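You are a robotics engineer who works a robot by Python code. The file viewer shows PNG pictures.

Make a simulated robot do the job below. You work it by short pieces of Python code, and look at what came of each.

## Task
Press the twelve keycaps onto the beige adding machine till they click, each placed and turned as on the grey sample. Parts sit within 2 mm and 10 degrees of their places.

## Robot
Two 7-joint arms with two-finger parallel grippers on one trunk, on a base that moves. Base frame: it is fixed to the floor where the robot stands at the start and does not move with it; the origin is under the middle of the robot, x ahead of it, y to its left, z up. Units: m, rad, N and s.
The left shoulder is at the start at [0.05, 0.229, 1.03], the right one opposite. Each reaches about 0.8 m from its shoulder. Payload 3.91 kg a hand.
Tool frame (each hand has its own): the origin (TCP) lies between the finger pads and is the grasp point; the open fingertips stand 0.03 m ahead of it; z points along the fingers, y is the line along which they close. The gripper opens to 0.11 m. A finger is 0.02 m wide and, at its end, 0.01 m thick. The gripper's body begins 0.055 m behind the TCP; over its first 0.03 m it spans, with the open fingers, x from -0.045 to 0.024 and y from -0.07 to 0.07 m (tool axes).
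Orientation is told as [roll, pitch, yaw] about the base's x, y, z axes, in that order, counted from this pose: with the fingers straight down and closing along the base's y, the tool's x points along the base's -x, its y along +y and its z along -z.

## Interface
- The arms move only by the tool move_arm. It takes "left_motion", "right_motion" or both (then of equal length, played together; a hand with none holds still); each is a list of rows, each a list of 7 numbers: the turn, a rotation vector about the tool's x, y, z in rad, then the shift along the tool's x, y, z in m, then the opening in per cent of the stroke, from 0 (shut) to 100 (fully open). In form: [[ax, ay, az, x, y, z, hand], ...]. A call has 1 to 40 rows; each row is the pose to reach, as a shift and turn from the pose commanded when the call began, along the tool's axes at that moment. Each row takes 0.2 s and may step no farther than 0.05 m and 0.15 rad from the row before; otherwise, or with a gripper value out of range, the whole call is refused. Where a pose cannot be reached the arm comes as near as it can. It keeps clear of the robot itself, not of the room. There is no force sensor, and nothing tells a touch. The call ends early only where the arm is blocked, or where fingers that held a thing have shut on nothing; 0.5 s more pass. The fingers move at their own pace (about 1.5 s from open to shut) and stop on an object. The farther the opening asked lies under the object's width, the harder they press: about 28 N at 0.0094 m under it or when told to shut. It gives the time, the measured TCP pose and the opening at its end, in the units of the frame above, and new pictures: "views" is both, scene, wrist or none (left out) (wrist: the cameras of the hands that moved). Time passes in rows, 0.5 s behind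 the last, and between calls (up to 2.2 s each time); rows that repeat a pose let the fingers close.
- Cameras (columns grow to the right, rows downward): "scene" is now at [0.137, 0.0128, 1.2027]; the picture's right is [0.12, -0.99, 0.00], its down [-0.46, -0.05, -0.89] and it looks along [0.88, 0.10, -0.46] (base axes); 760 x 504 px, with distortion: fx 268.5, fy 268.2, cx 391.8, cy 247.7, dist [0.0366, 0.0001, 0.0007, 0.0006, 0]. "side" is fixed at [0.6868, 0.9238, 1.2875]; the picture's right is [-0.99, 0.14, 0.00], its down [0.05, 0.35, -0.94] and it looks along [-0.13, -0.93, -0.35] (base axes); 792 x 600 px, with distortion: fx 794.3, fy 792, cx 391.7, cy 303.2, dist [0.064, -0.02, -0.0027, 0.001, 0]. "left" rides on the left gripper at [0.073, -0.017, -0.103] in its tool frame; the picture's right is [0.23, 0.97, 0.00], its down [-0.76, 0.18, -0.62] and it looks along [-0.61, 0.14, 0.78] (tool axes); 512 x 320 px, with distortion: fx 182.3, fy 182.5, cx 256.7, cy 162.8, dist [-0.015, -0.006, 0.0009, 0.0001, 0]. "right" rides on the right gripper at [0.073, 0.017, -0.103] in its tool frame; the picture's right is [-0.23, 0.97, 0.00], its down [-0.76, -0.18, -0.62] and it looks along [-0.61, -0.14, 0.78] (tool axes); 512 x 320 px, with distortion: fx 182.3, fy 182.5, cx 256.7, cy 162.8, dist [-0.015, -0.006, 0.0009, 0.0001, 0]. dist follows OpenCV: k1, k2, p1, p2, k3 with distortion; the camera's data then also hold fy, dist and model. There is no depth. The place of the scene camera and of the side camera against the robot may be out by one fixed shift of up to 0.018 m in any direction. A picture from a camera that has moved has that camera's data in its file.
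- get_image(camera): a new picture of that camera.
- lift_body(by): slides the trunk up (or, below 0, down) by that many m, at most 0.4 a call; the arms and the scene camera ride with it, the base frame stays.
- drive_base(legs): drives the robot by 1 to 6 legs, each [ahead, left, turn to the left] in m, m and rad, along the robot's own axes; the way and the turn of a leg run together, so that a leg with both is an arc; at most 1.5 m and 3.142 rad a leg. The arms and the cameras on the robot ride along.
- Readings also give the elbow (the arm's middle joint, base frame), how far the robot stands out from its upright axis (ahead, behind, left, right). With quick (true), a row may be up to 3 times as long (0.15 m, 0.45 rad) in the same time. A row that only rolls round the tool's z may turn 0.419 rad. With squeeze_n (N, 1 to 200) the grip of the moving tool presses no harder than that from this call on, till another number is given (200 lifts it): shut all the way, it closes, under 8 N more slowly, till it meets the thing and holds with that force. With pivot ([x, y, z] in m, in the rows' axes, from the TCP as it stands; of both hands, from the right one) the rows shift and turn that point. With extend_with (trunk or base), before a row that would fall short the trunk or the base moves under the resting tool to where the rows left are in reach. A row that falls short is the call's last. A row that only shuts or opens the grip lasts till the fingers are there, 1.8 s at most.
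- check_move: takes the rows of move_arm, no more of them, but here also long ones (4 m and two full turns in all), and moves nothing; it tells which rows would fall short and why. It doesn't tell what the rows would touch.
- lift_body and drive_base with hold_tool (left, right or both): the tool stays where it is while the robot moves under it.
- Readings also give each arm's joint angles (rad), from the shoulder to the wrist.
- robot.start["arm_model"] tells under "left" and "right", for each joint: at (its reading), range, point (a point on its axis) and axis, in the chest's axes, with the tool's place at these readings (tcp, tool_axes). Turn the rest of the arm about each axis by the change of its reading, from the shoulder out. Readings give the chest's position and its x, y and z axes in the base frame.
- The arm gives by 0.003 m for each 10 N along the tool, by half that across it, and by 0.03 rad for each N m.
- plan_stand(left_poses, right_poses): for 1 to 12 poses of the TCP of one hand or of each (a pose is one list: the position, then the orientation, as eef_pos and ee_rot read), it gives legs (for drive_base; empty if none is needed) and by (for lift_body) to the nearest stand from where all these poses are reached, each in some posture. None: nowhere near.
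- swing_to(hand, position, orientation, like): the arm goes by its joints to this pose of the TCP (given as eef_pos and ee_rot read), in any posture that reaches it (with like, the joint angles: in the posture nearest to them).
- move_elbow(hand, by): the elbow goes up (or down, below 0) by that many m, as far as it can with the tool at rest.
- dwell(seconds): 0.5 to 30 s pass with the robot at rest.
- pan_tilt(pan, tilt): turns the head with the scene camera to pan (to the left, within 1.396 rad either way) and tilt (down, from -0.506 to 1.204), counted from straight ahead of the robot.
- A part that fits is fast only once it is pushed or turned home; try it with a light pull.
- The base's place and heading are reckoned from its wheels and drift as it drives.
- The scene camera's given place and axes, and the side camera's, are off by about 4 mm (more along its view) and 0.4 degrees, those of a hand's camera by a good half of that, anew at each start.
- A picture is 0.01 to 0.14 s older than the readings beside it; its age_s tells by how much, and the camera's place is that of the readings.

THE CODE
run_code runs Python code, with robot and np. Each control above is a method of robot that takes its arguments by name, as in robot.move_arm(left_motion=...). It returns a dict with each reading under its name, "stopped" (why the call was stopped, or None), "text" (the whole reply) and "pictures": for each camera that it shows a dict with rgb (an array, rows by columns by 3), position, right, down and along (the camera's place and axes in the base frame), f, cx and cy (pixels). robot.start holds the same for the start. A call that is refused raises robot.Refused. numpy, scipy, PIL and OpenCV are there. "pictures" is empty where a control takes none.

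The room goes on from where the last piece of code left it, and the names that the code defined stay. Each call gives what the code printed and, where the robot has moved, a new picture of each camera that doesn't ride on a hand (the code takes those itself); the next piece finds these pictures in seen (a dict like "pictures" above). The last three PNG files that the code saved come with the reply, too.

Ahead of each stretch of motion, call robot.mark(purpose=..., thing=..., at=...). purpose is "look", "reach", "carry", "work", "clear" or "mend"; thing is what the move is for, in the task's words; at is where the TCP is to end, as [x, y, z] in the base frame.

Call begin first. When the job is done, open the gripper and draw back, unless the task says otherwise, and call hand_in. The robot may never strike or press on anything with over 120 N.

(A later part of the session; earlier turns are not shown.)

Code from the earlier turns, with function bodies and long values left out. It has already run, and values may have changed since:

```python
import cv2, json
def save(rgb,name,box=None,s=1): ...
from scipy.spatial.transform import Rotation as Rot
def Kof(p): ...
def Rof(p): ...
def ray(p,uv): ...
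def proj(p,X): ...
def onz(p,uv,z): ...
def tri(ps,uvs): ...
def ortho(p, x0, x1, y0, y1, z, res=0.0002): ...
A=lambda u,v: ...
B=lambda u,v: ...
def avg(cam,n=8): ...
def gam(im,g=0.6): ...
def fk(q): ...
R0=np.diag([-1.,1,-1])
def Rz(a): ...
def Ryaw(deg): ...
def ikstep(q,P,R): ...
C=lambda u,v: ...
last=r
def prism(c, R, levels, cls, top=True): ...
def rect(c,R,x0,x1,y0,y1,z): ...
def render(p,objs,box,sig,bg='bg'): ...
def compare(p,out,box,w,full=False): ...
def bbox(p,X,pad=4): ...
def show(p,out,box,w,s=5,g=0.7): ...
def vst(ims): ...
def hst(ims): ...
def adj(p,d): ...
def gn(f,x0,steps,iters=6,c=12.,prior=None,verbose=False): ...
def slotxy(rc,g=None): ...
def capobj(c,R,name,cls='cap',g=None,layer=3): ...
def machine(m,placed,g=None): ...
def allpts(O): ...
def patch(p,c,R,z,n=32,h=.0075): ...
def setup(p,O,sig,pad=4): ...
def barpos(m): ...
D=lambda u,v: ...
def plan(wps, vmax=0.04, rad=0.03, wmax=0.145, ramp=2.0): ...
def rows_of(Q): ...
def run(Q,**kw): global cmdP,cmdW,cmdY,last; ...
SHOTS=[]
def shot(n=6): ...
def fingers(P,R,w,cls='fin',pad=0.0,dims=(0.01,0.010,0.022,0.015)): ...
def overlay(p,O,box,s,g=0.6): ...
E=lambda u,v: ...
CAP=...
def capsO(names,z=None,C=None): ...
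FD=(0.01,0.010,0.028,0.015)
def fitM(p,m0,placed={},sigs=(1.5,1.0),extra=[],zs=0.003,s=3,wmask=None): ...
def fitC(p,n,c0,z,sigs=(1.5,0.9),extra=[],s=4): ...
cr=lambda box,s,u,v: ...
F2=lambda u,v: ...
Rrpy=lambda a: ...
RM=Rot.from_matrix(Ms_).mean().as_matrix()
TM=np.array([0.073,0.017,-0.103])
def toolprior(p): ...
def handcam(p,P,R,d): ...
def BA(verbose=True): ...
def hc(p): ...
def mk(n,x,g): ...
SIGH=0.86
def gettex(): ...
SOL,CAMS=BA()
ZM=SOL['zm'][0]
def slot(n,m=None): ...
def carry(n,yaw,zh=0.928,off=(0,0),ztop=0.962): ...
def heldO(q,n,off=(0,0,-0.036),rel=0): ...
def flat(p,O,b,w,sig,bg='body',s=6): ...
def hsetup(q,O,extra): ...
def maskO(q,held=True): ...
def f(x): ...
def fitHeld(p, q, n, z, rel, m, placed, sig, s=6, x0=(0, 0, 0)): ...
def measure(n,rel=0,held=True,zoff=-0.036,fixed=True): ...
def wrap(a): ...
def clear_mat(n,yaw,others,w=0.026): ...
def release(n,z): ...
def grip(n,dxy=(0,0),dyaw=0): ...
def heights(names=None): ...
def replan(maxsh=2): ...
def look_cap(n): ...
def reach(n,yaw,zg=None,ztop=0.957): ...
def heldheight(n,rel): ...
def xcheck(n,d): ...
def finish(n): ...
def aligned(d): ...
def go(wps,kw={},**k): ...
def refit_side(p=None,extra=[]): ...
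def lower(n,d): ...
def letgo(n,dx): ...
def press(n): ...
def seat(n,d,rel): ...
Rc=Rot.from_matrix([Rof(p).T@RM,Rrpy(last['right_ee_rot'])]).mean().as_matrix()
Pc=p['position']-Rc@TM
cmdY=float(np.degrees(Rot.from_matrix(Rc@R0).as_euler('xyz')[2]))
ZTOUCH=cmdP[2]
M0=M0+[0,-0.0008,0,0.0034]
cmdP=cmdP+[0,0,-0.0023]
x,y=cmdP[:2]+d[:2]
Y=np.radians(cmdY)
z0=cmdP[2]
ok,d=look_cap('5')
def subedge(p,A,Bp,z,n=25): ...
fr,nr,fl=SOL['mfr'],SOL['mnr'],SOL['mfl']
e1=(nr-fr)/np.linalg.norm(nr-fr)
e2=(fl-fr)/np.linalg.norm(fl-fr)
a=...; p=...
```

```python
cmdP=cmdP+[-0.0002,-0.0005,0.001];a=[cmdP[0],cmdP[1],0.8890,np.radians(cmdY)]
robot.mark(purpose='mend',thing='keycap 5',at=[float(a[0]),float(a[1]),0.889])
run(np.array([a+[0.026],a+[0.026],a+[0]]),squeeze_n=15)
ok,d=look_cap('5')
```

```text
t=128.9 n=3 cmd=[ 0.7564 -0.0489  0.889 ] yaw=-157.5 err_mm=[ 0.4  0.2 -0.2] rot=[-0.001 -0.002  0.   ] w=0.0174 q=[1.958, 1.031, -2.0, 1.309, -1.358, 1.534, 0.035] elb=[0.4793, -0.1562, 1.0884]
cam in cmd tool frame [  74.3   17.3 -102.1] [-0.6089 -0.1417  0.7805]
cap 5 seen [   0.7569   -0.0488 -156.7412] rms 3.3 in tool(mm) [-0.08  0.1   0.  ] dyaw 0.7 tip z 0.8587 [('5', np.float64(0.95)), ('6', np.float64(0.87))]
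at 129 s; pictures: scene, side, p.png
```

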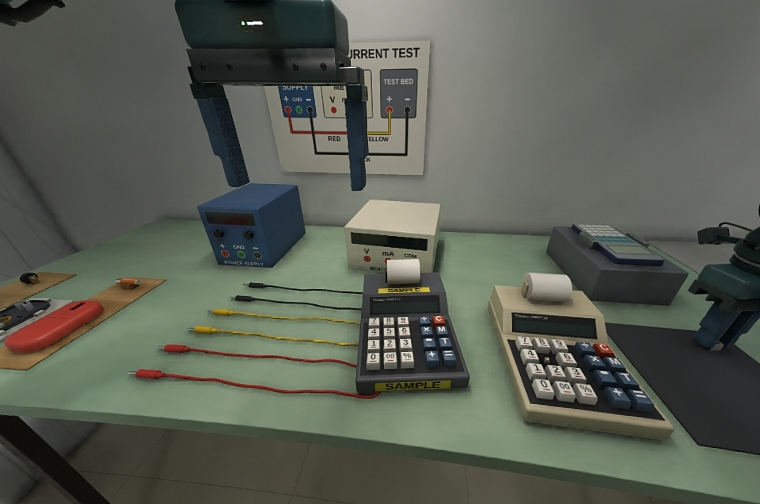

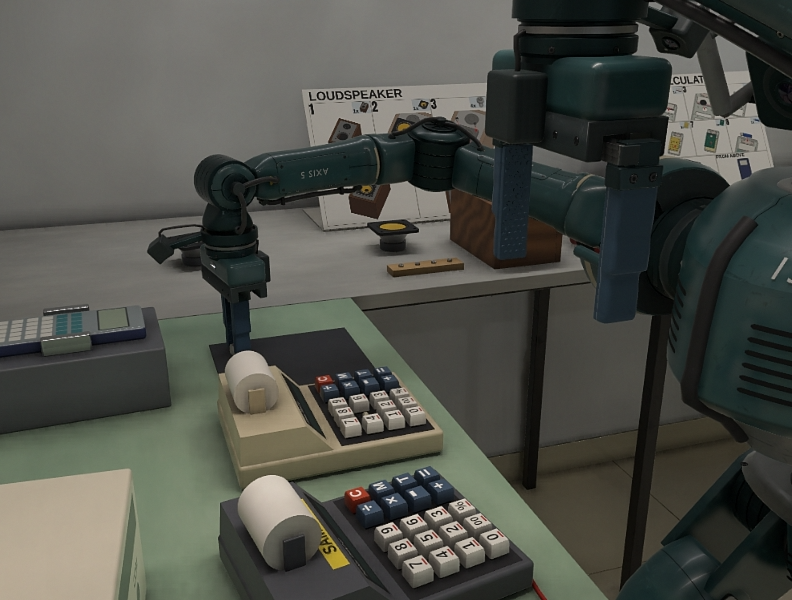

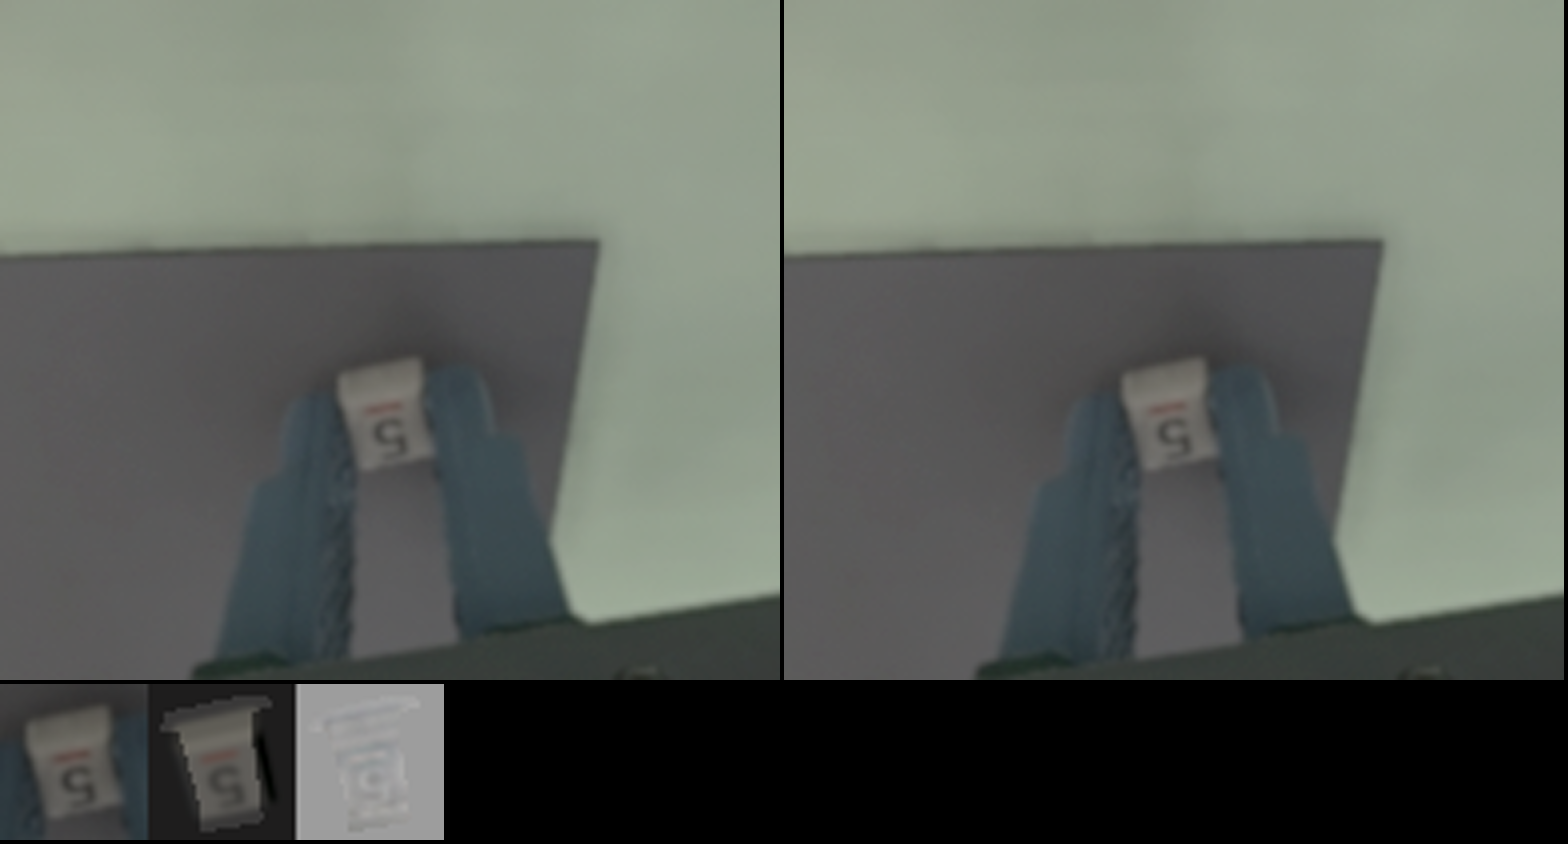

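```python
carry('5',11.3,0.9305,(0.0,-0.0008),ztop=0.959);d=measure('5',0,zoff=-0.0369);xcheck('5',d)
```

```text
t=134.0 n=24 cmd=[0.6178 0.2001 0.9305] yaw=11.3 err_mm=[0.3 0.9 0.2] rot=[0.002 0.002 0.002] w=0.0174 q=[1.925, 0.752, -1.712, 1.888, -1.292, 1.59, -2.025] elb=[0.5243, -0.0842, 1.1099]
cam in cmd tool frame [  72.7   16.3 -103.3] [-0.605  -0.1391  0.784 ]
M-M0 [-0.92 -0.09 -0.25  0.77] rms 8.4 tip-stem [ 0.97 -0.55 23.82] z vs cmd 0.35
in hand [-0.35  0.26 -0.87] rms 6.0 cap-stem [ 0.56 -0.36 16.92] hand dyaw 0.03
at 134 s; pictures: scene, side, m1.png, a.png
```

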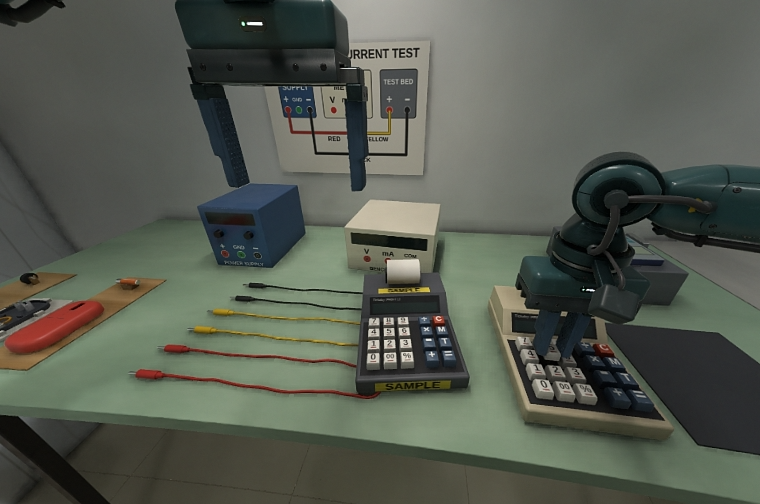

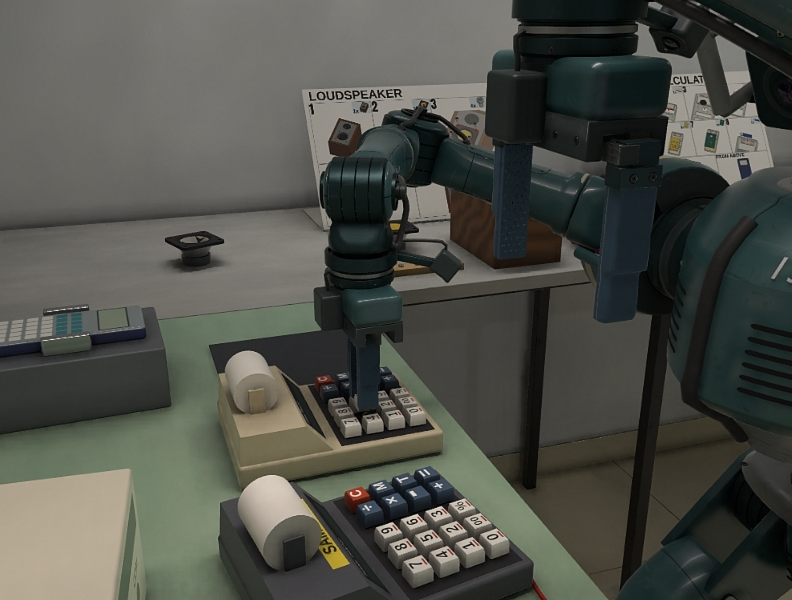

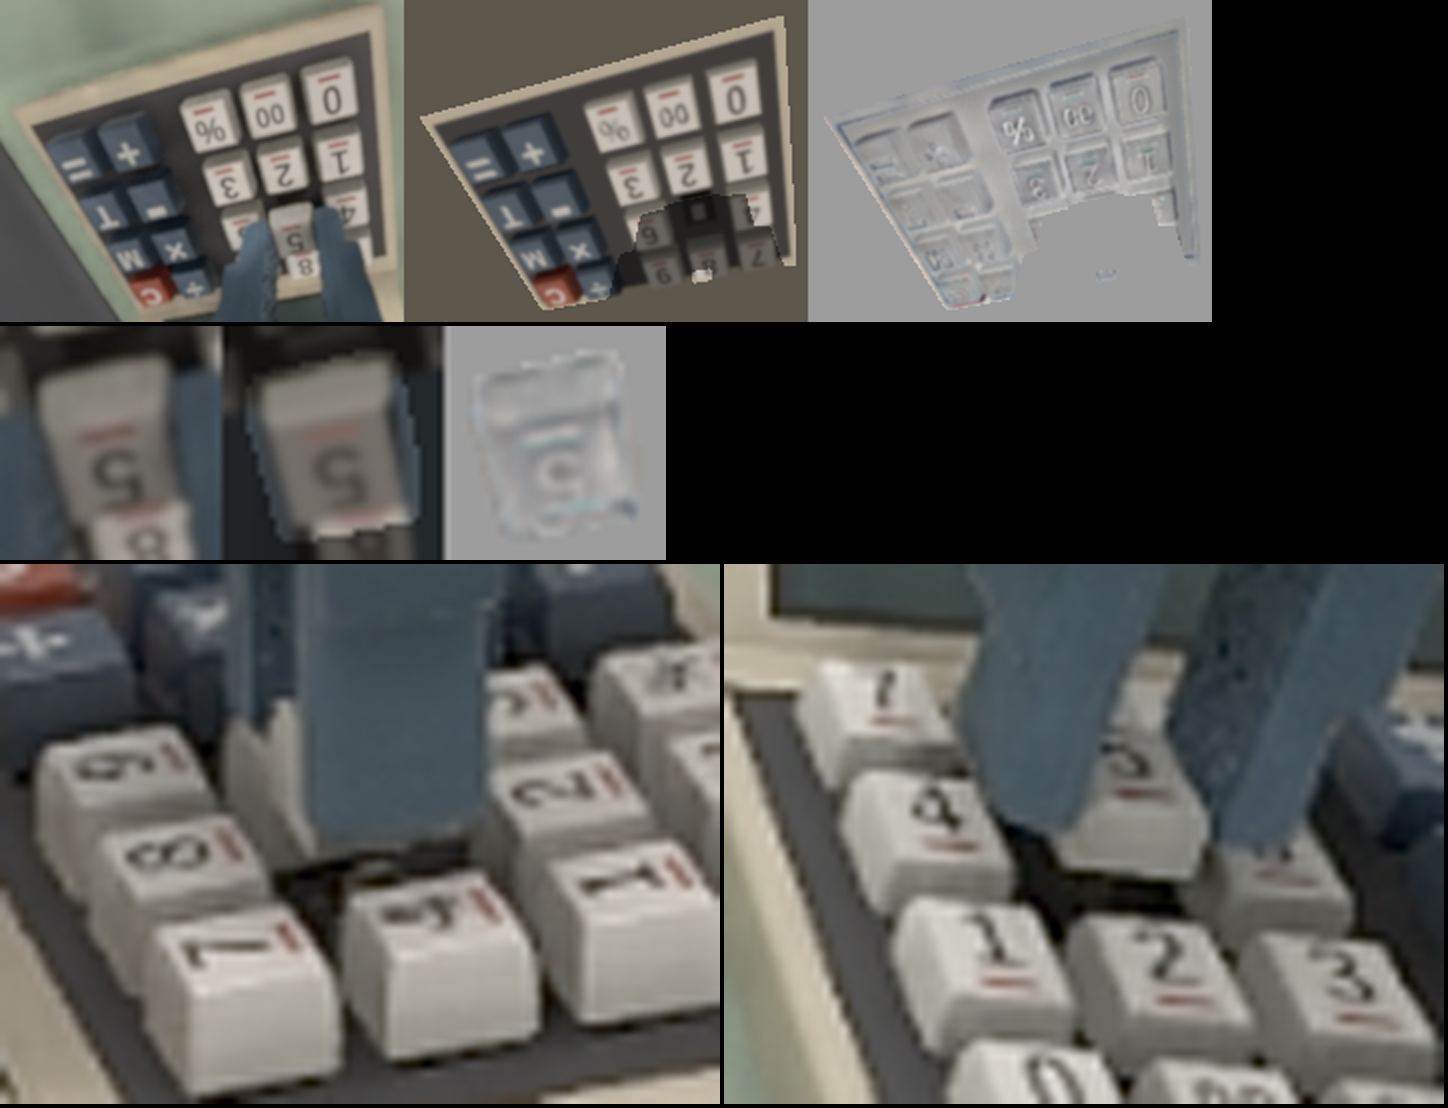

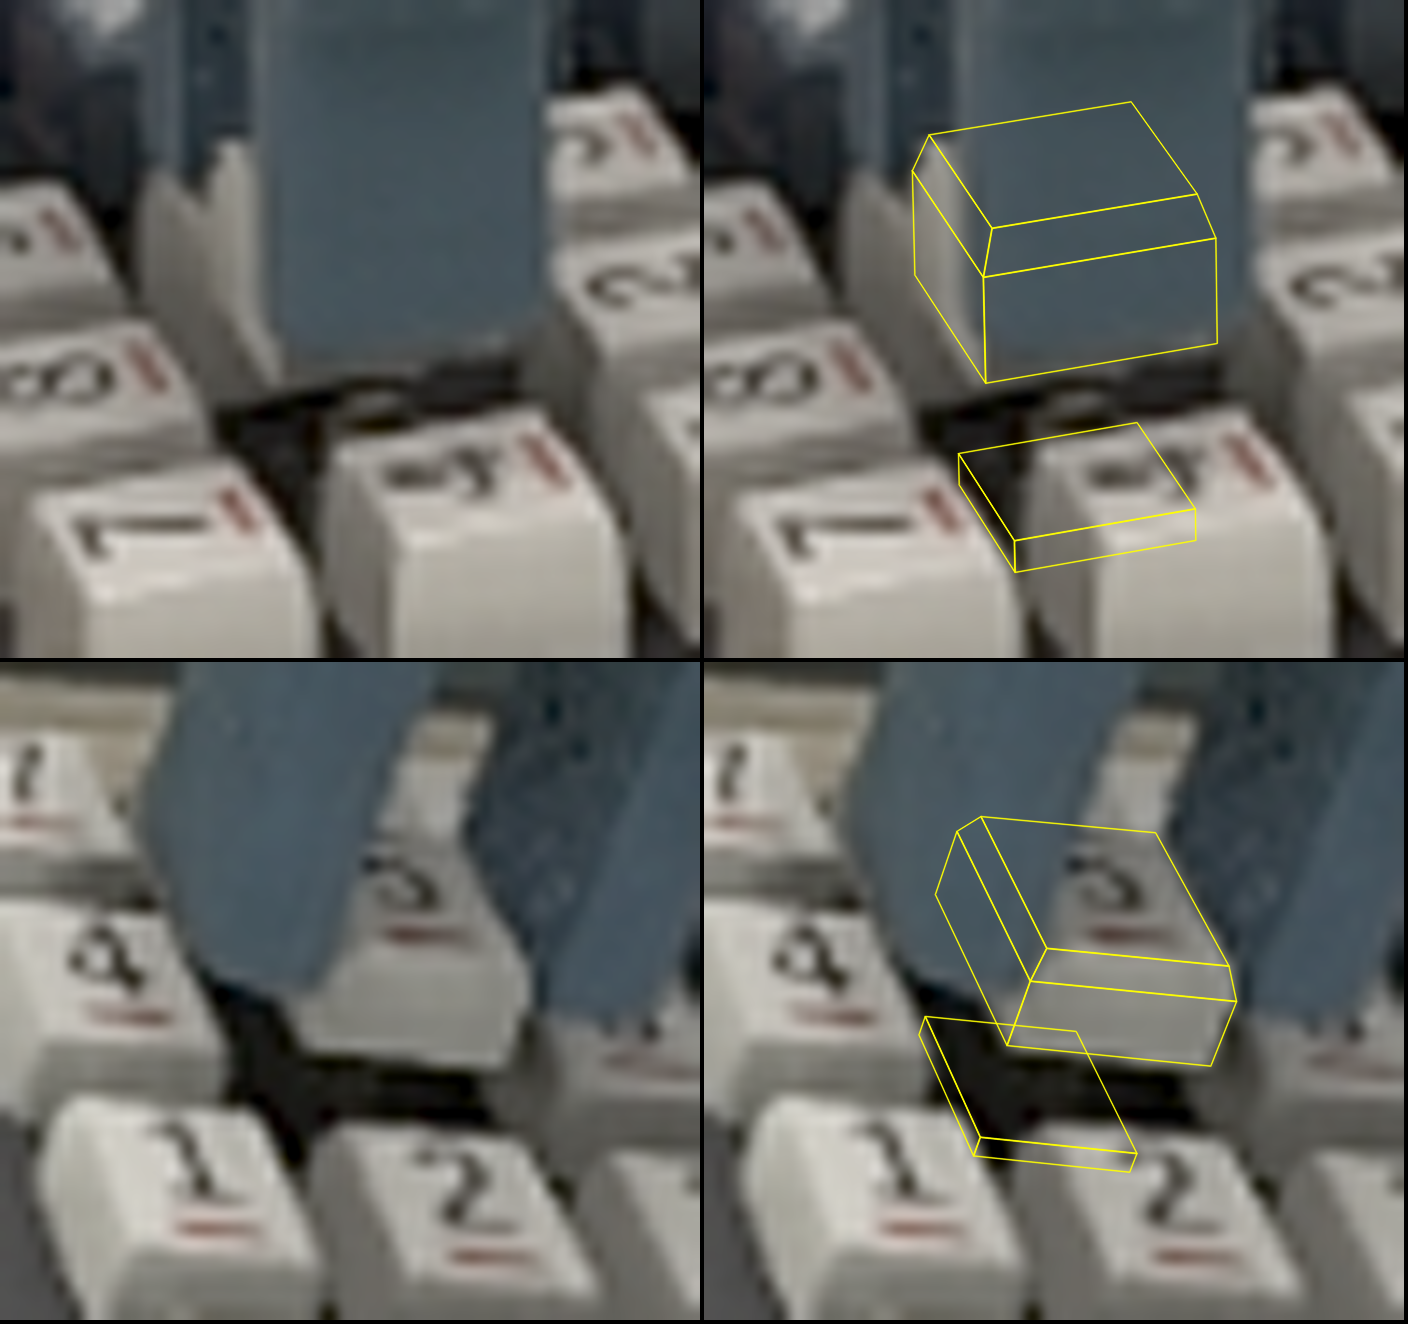

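```python
lower('5',np.array([0.0005,-0.00025]));d=measure('5',0,zoff=-0.0369);xcheck('5',d)
```

```text
t=135.0 n=4 cmd=[0.6173 0.2003 0.9227] yaw=11.3 err_mm=[ 0.4 -0.1  0.6] rot=[ 0.003  0.002 -0.004] w=0.0174 q=[1.932, 0.752, -1.744, 1.895, -1.295, 1.56, -2.023] elb=[0.5248, -0.085, 1.1116]
cam in cmd tool frame [  72.4   17.7 -103.5] [-0.6046 -0.1416  0.7839]
M-M0 [-1.19  0.11 -0.68 -1.84] rms 8.6 tip-stem [ 0.84 -0.34 16.65] z vs cmd 1.0
in hand [-0.18  0.06 -0.93] rms 5.1 cap-stem [ 0.64 -0.31  9.75] hand dyaw -0.08
at 135 s; pictures: scene, side, m2.png, a.png
```

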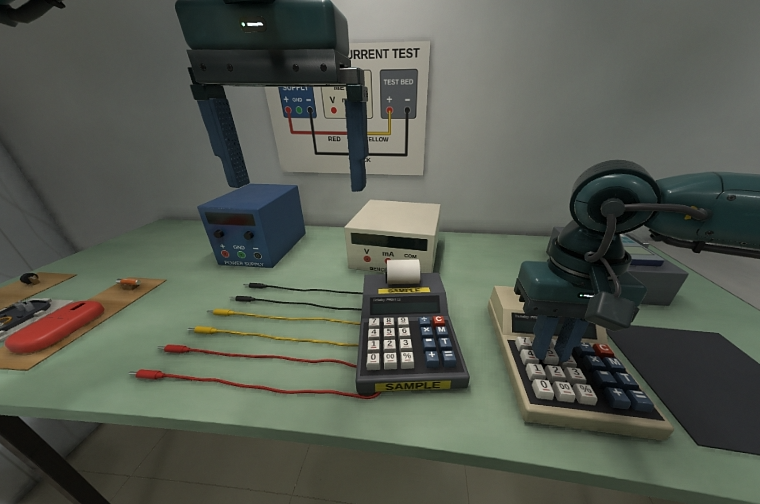

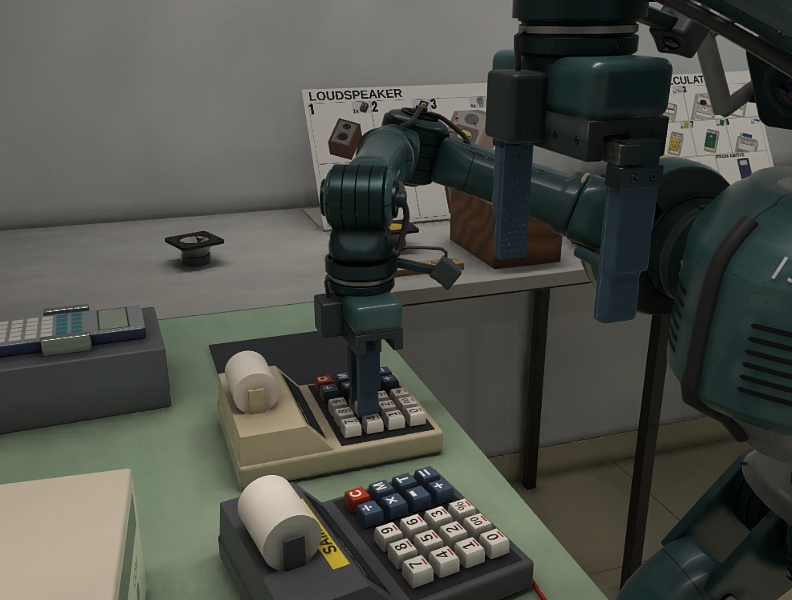

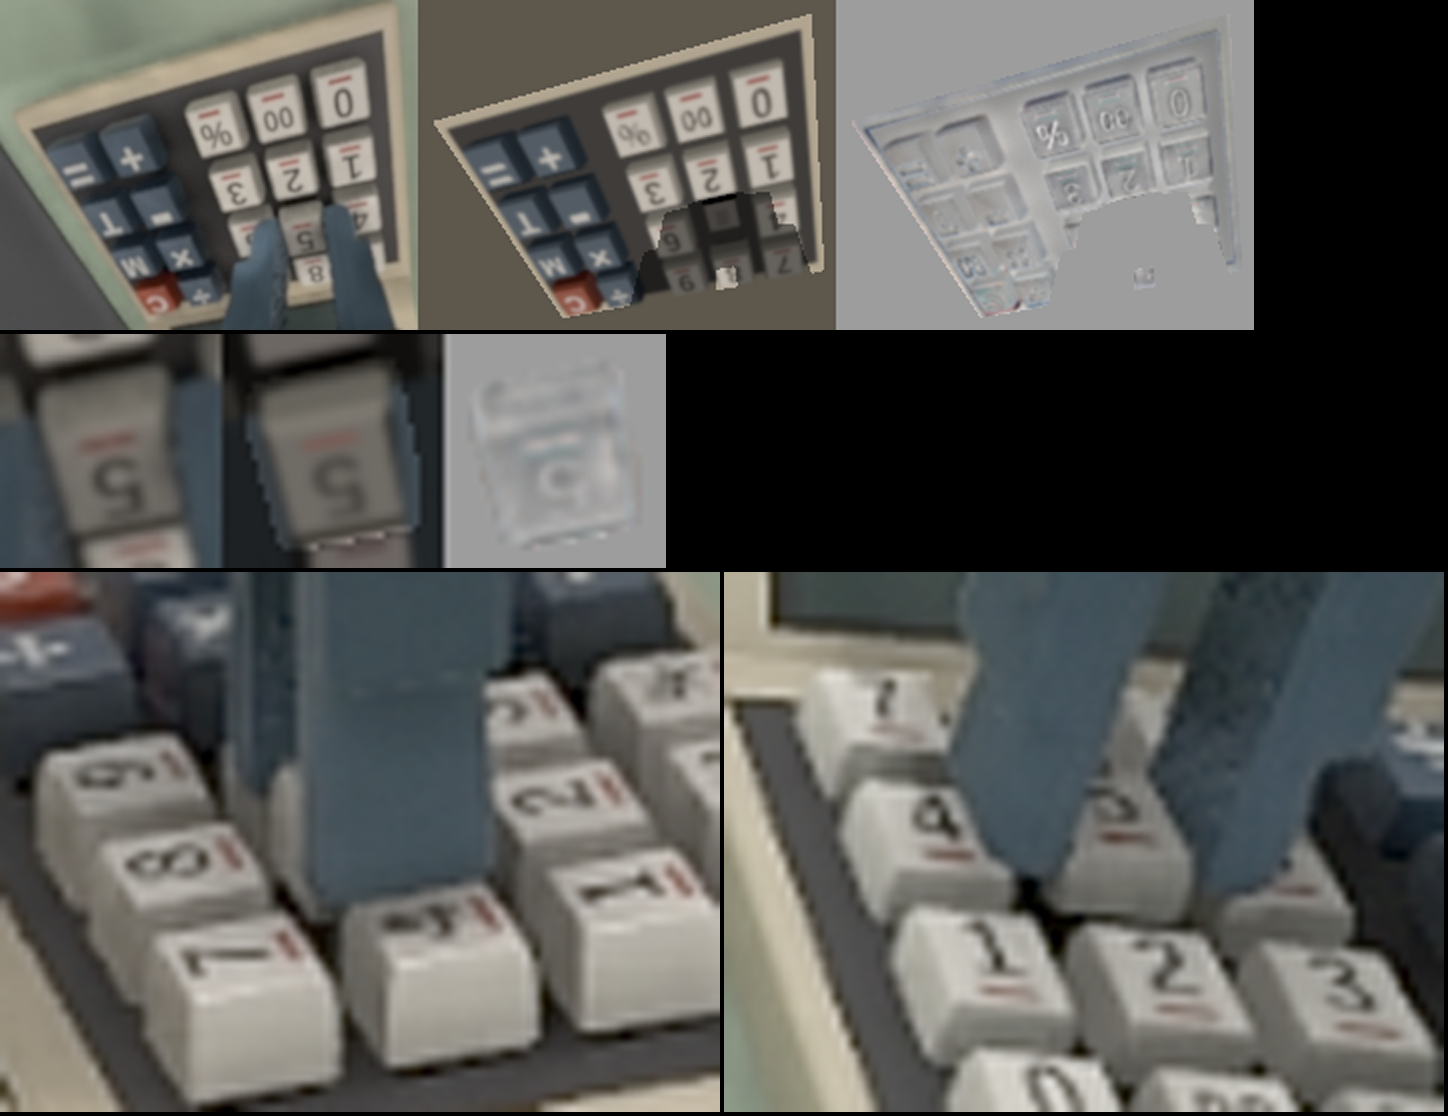

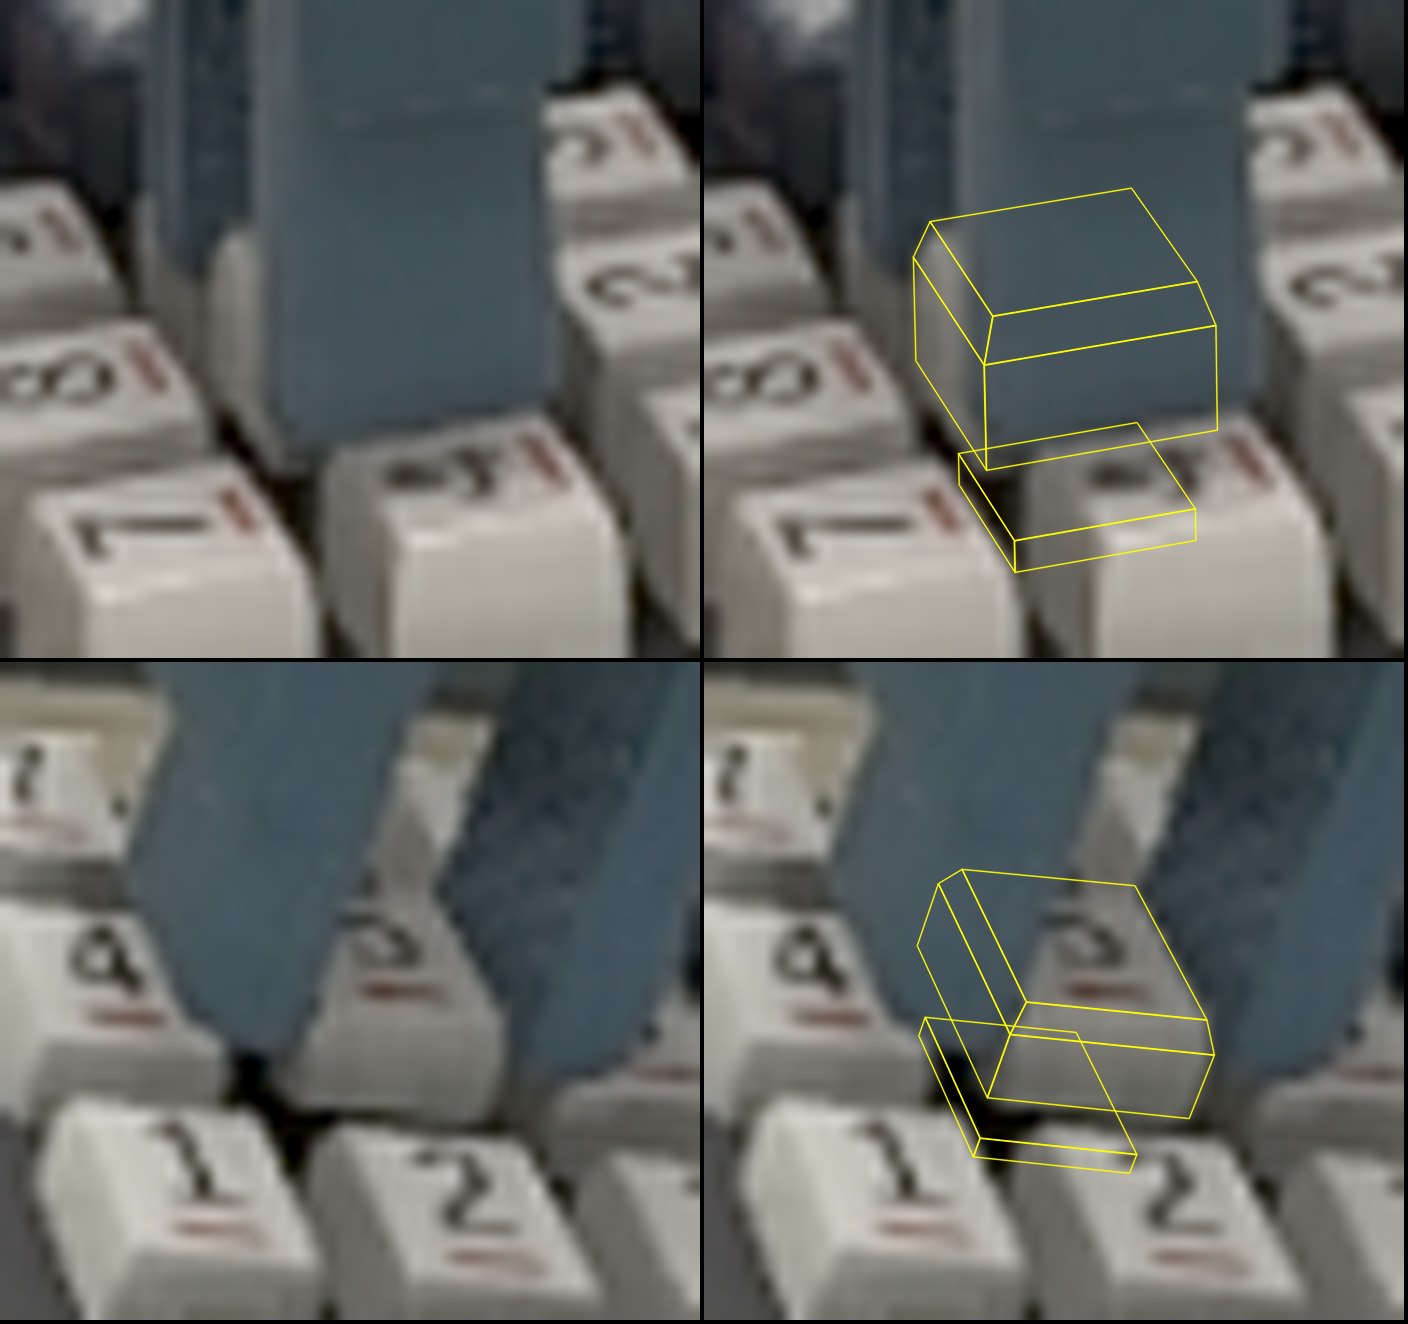

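```python
x,y,z=cmdP+[-0.0006,0.00025,0.0];robot.mark(purpose='carry',thing='keycap 5',at=[float(x),float(y),float(z)])
run(np.array([[x,y,z,np.radians(cmdY),0]]));d=measure('5',0,zoff=-0.0369)
if np.abs(d[:2]).max()<0.0005: letgo('5',np.zeros(3))
```

```text
t=135.4 n=1 cmd=[0.6167 0.2006 0.9227] yaw=11.3 err_mm=[1.  1.5 0.2] rot=[ 0.002  0.002 -0.002] w=0.0174 q=[1.932, 0.754, -1.744, 1.901, -1.295, 1.56, -2.019] elb=[0.5248, -0.085, 1.1116]
cam in cmd tool frame [  71.7   16.7 -104.1] [-0.6048 -0.1408  0.7838]
M-M0 [-0.29  0.92 -0.32 -1.89] rms 8.8 tip-stem [-0.18 -0.6  16.36] z vs cmd 0.71
in hand [-0.01  0.09 -0.3 ] rms 4.9 cap-stem [-0.22 -0.5   9.46] hand dyaw -0.04
at 135 s; pictures: scene, side, m0.png
```

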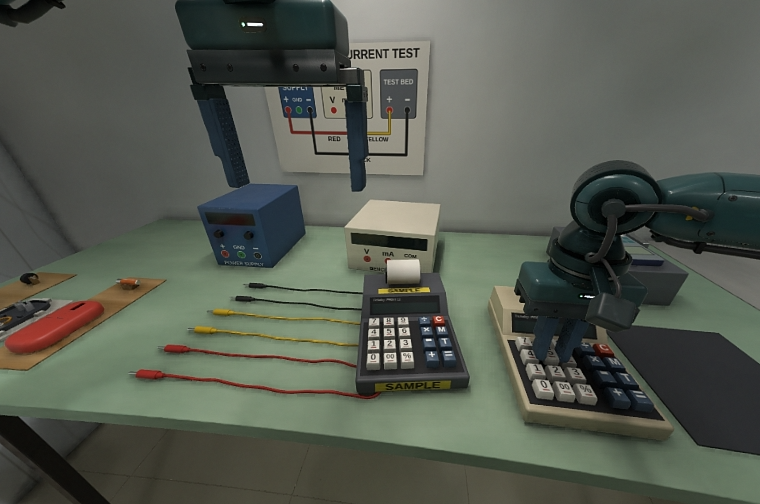

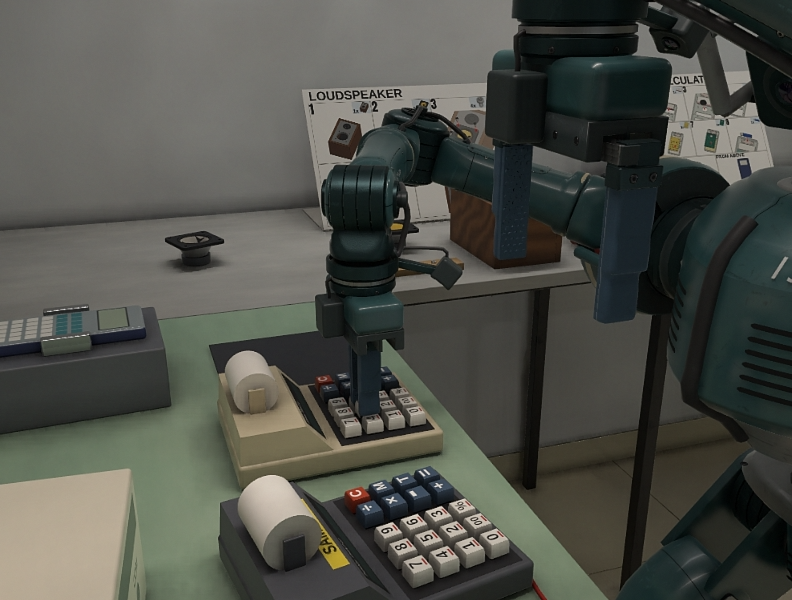

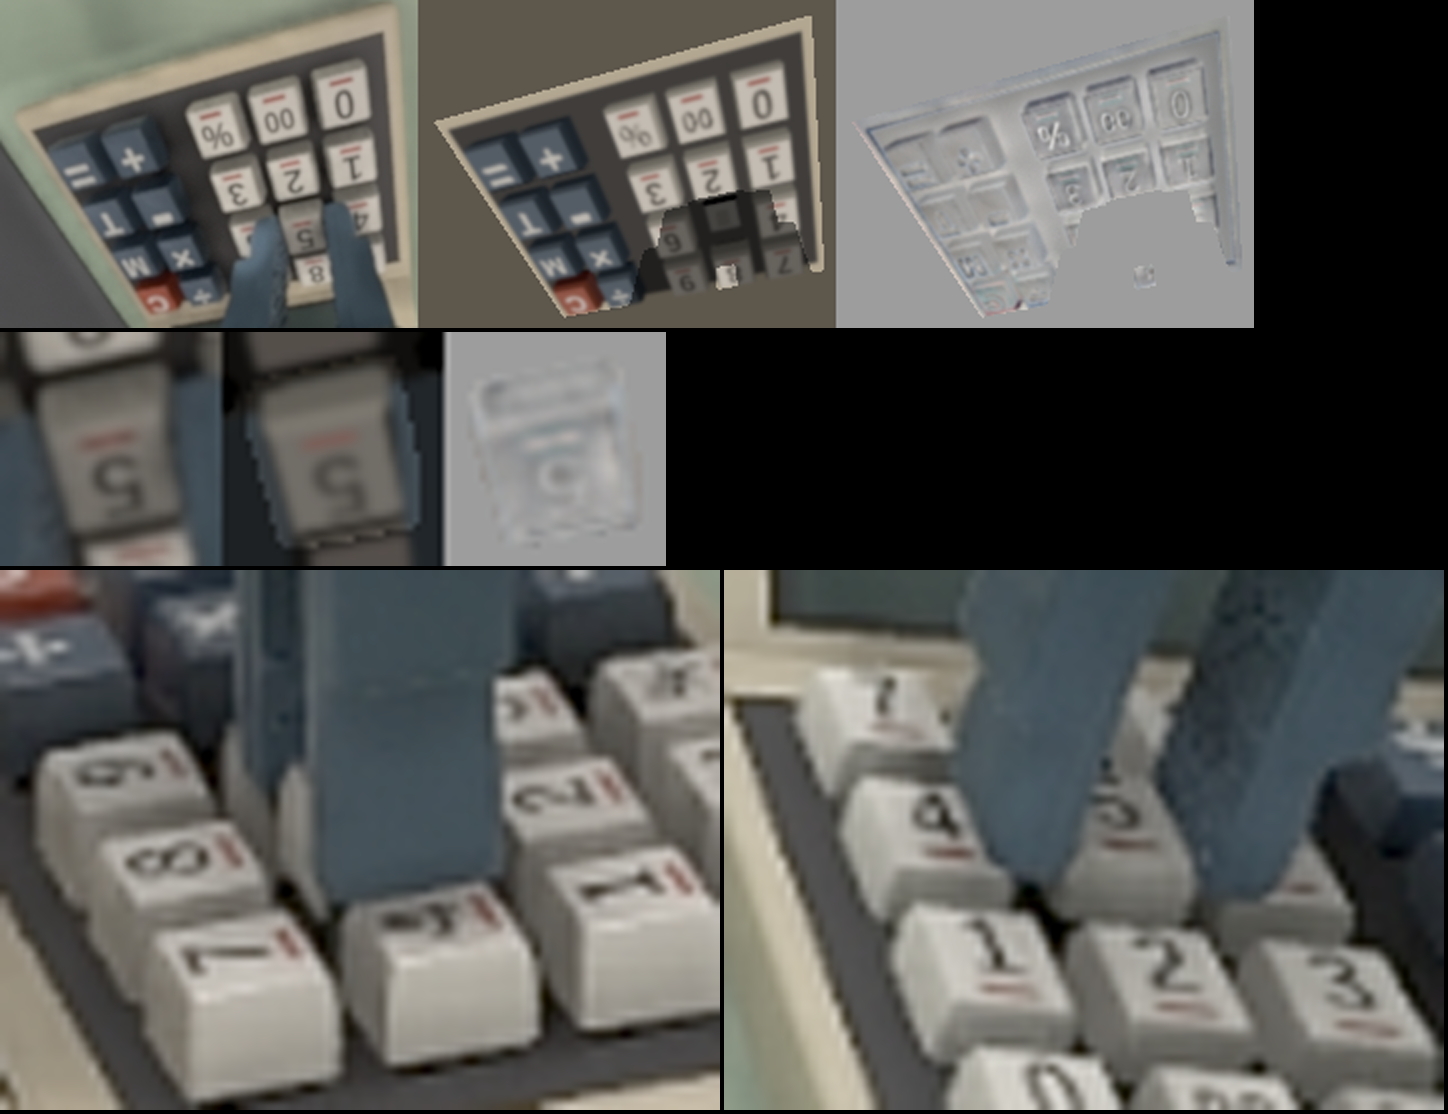

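```python
letgo('5',np.array([0.0001,0.0005,-0.0002]))
```

```text
t=137.1 n=6 cmd=[0.6168 0.2011 0.93  ] yaw=11.3 err_mm=[0.5 1.  0.7] rot=[ 0.003  0.003 -0.003] w=0.0213 q=[1.943, 0.749, -1.733, 1.89, -1.283, 1.574, -2.021] elb=[0.5238, -0.0864, 1.1131]
cam in cmd tool frame [  71.7   18.  -103.3] [-0.6057 -0.1395  0.7834]
M-M0 [-0.87  0.67 -0.34  0.3 ] rms 8.3 tip-stem [ 0.23  0.36 23.58] z vs cmd 0.61
at 137 s; pictures: scene, side, m1.png, a.png, b.png
```

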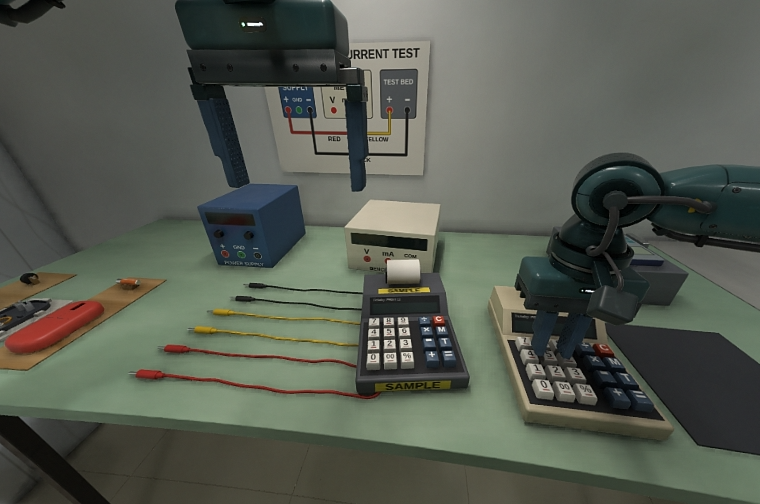

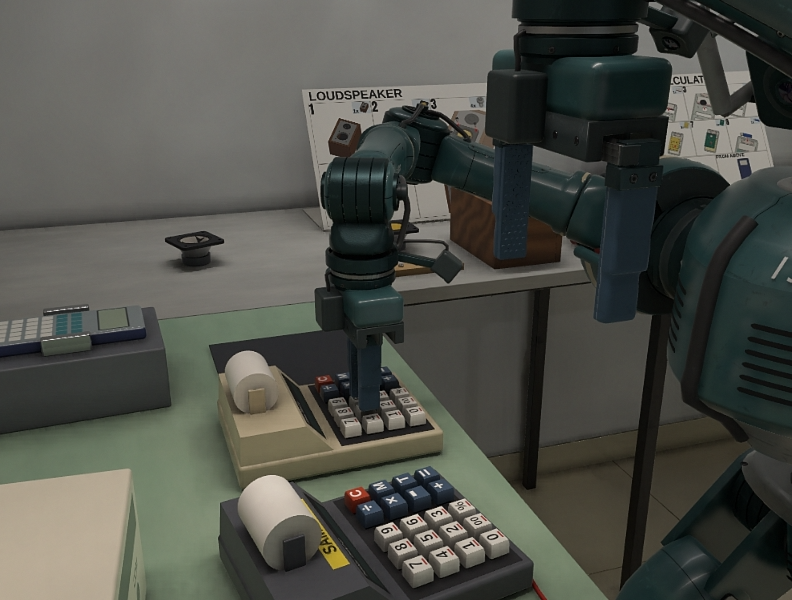

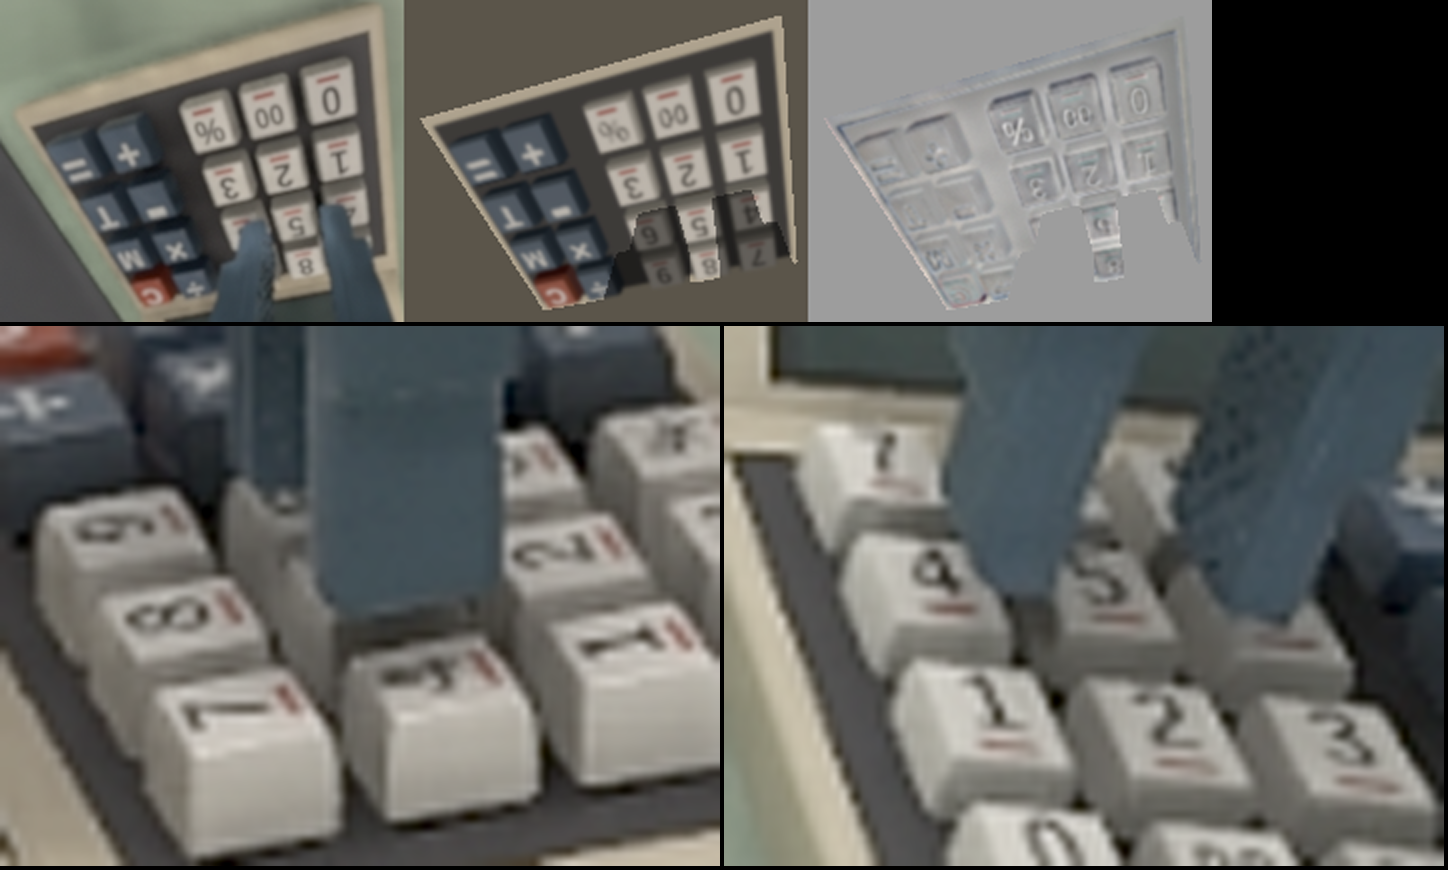

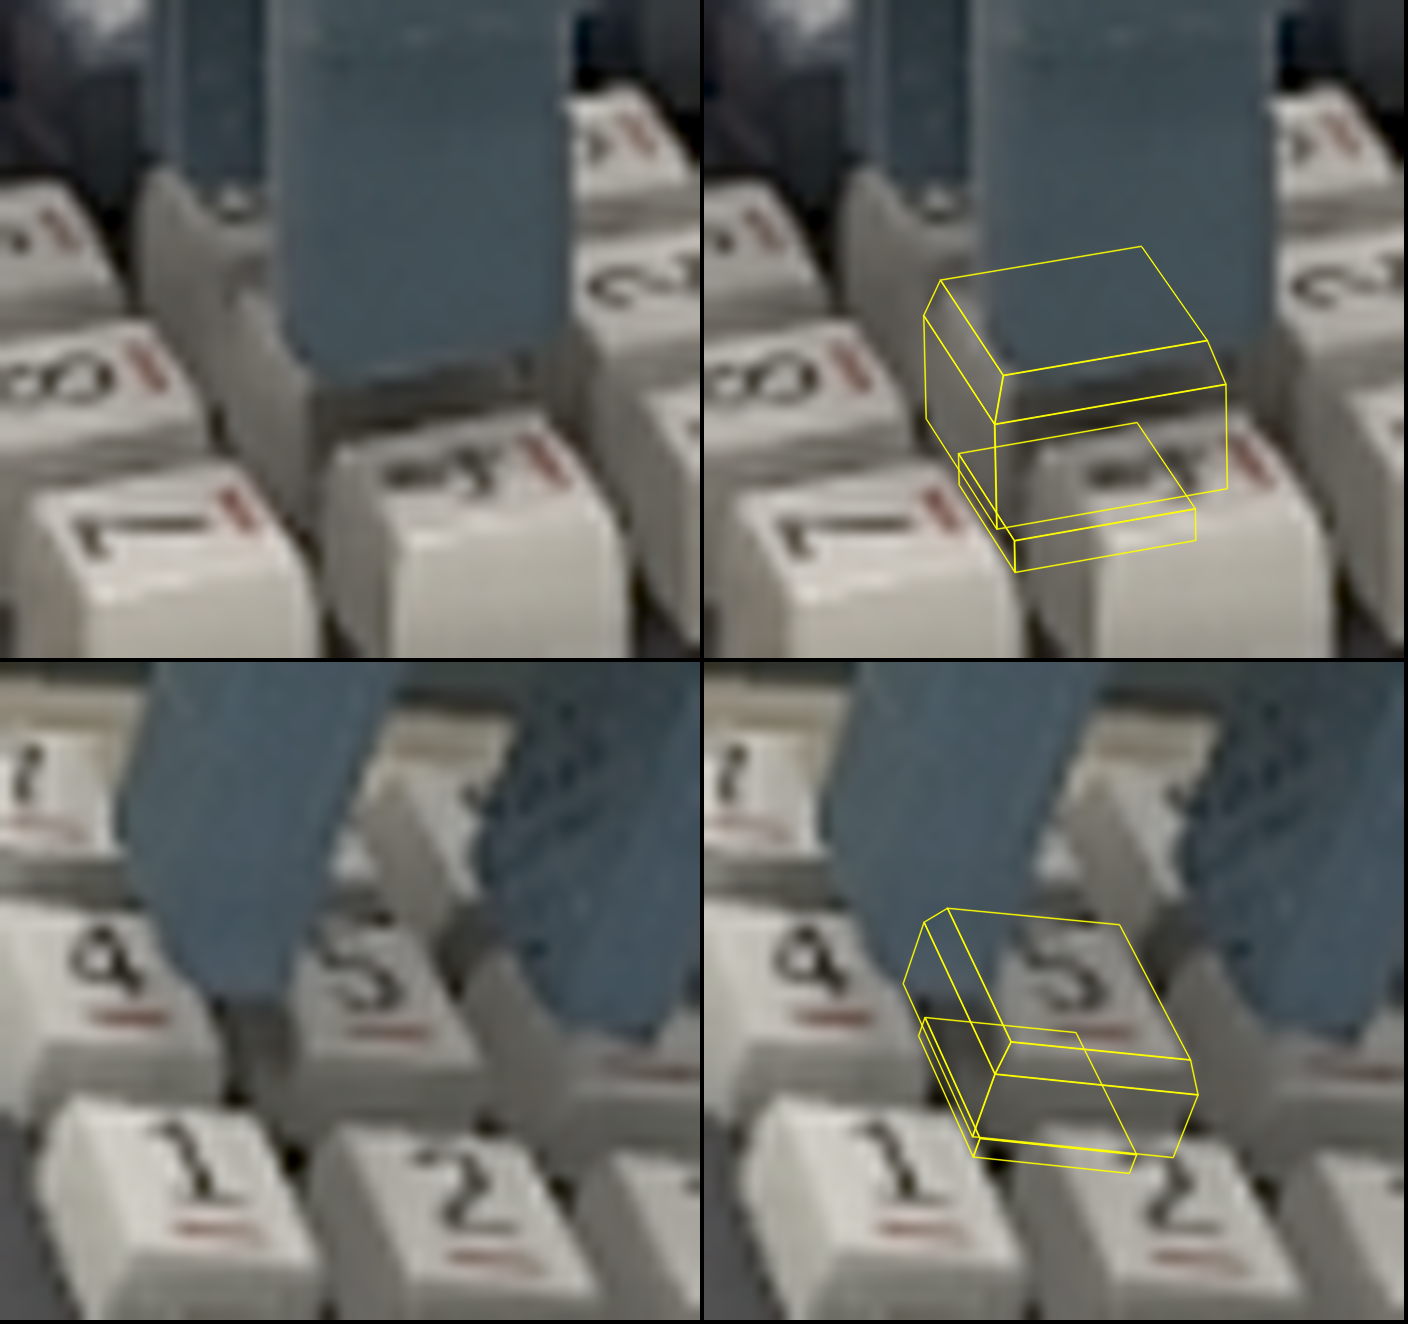

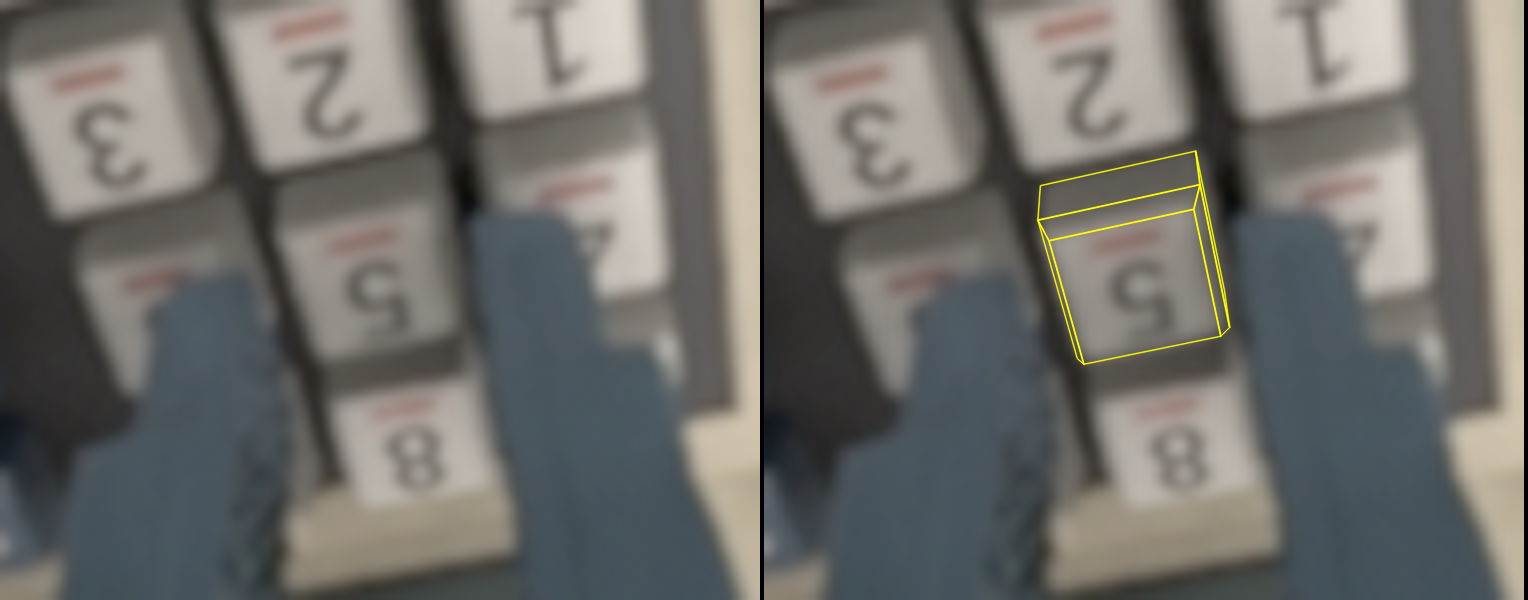

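```python
LOOSE5=SHOTS[-1];press('5')
```

```text
t=139.3 n=7 cmd=[0.6166 0.2007 0.9163] yaw=11.3 err_mm=[-0.2  1.9  6.5] rot=[ 0.003 -0.002 -0.001] w=0.0001 q=[1.927, 0.756, -1.738, 1.902, -1.302, 1.559, -2.016] elb=[0.5238, -0.0841, 1.1086]
cam in cmd tool frame [  72.9   18.2 -109. ] [-0.6106 -0.139   0.7797]
M-M0 [-0.58  0.62 -2.37  2.05] rms 9.2 tip-stem [-0.62  0.35 15.87] z vs cmd 6.6
at 139 s; pictures: scene, side, m2.png
```

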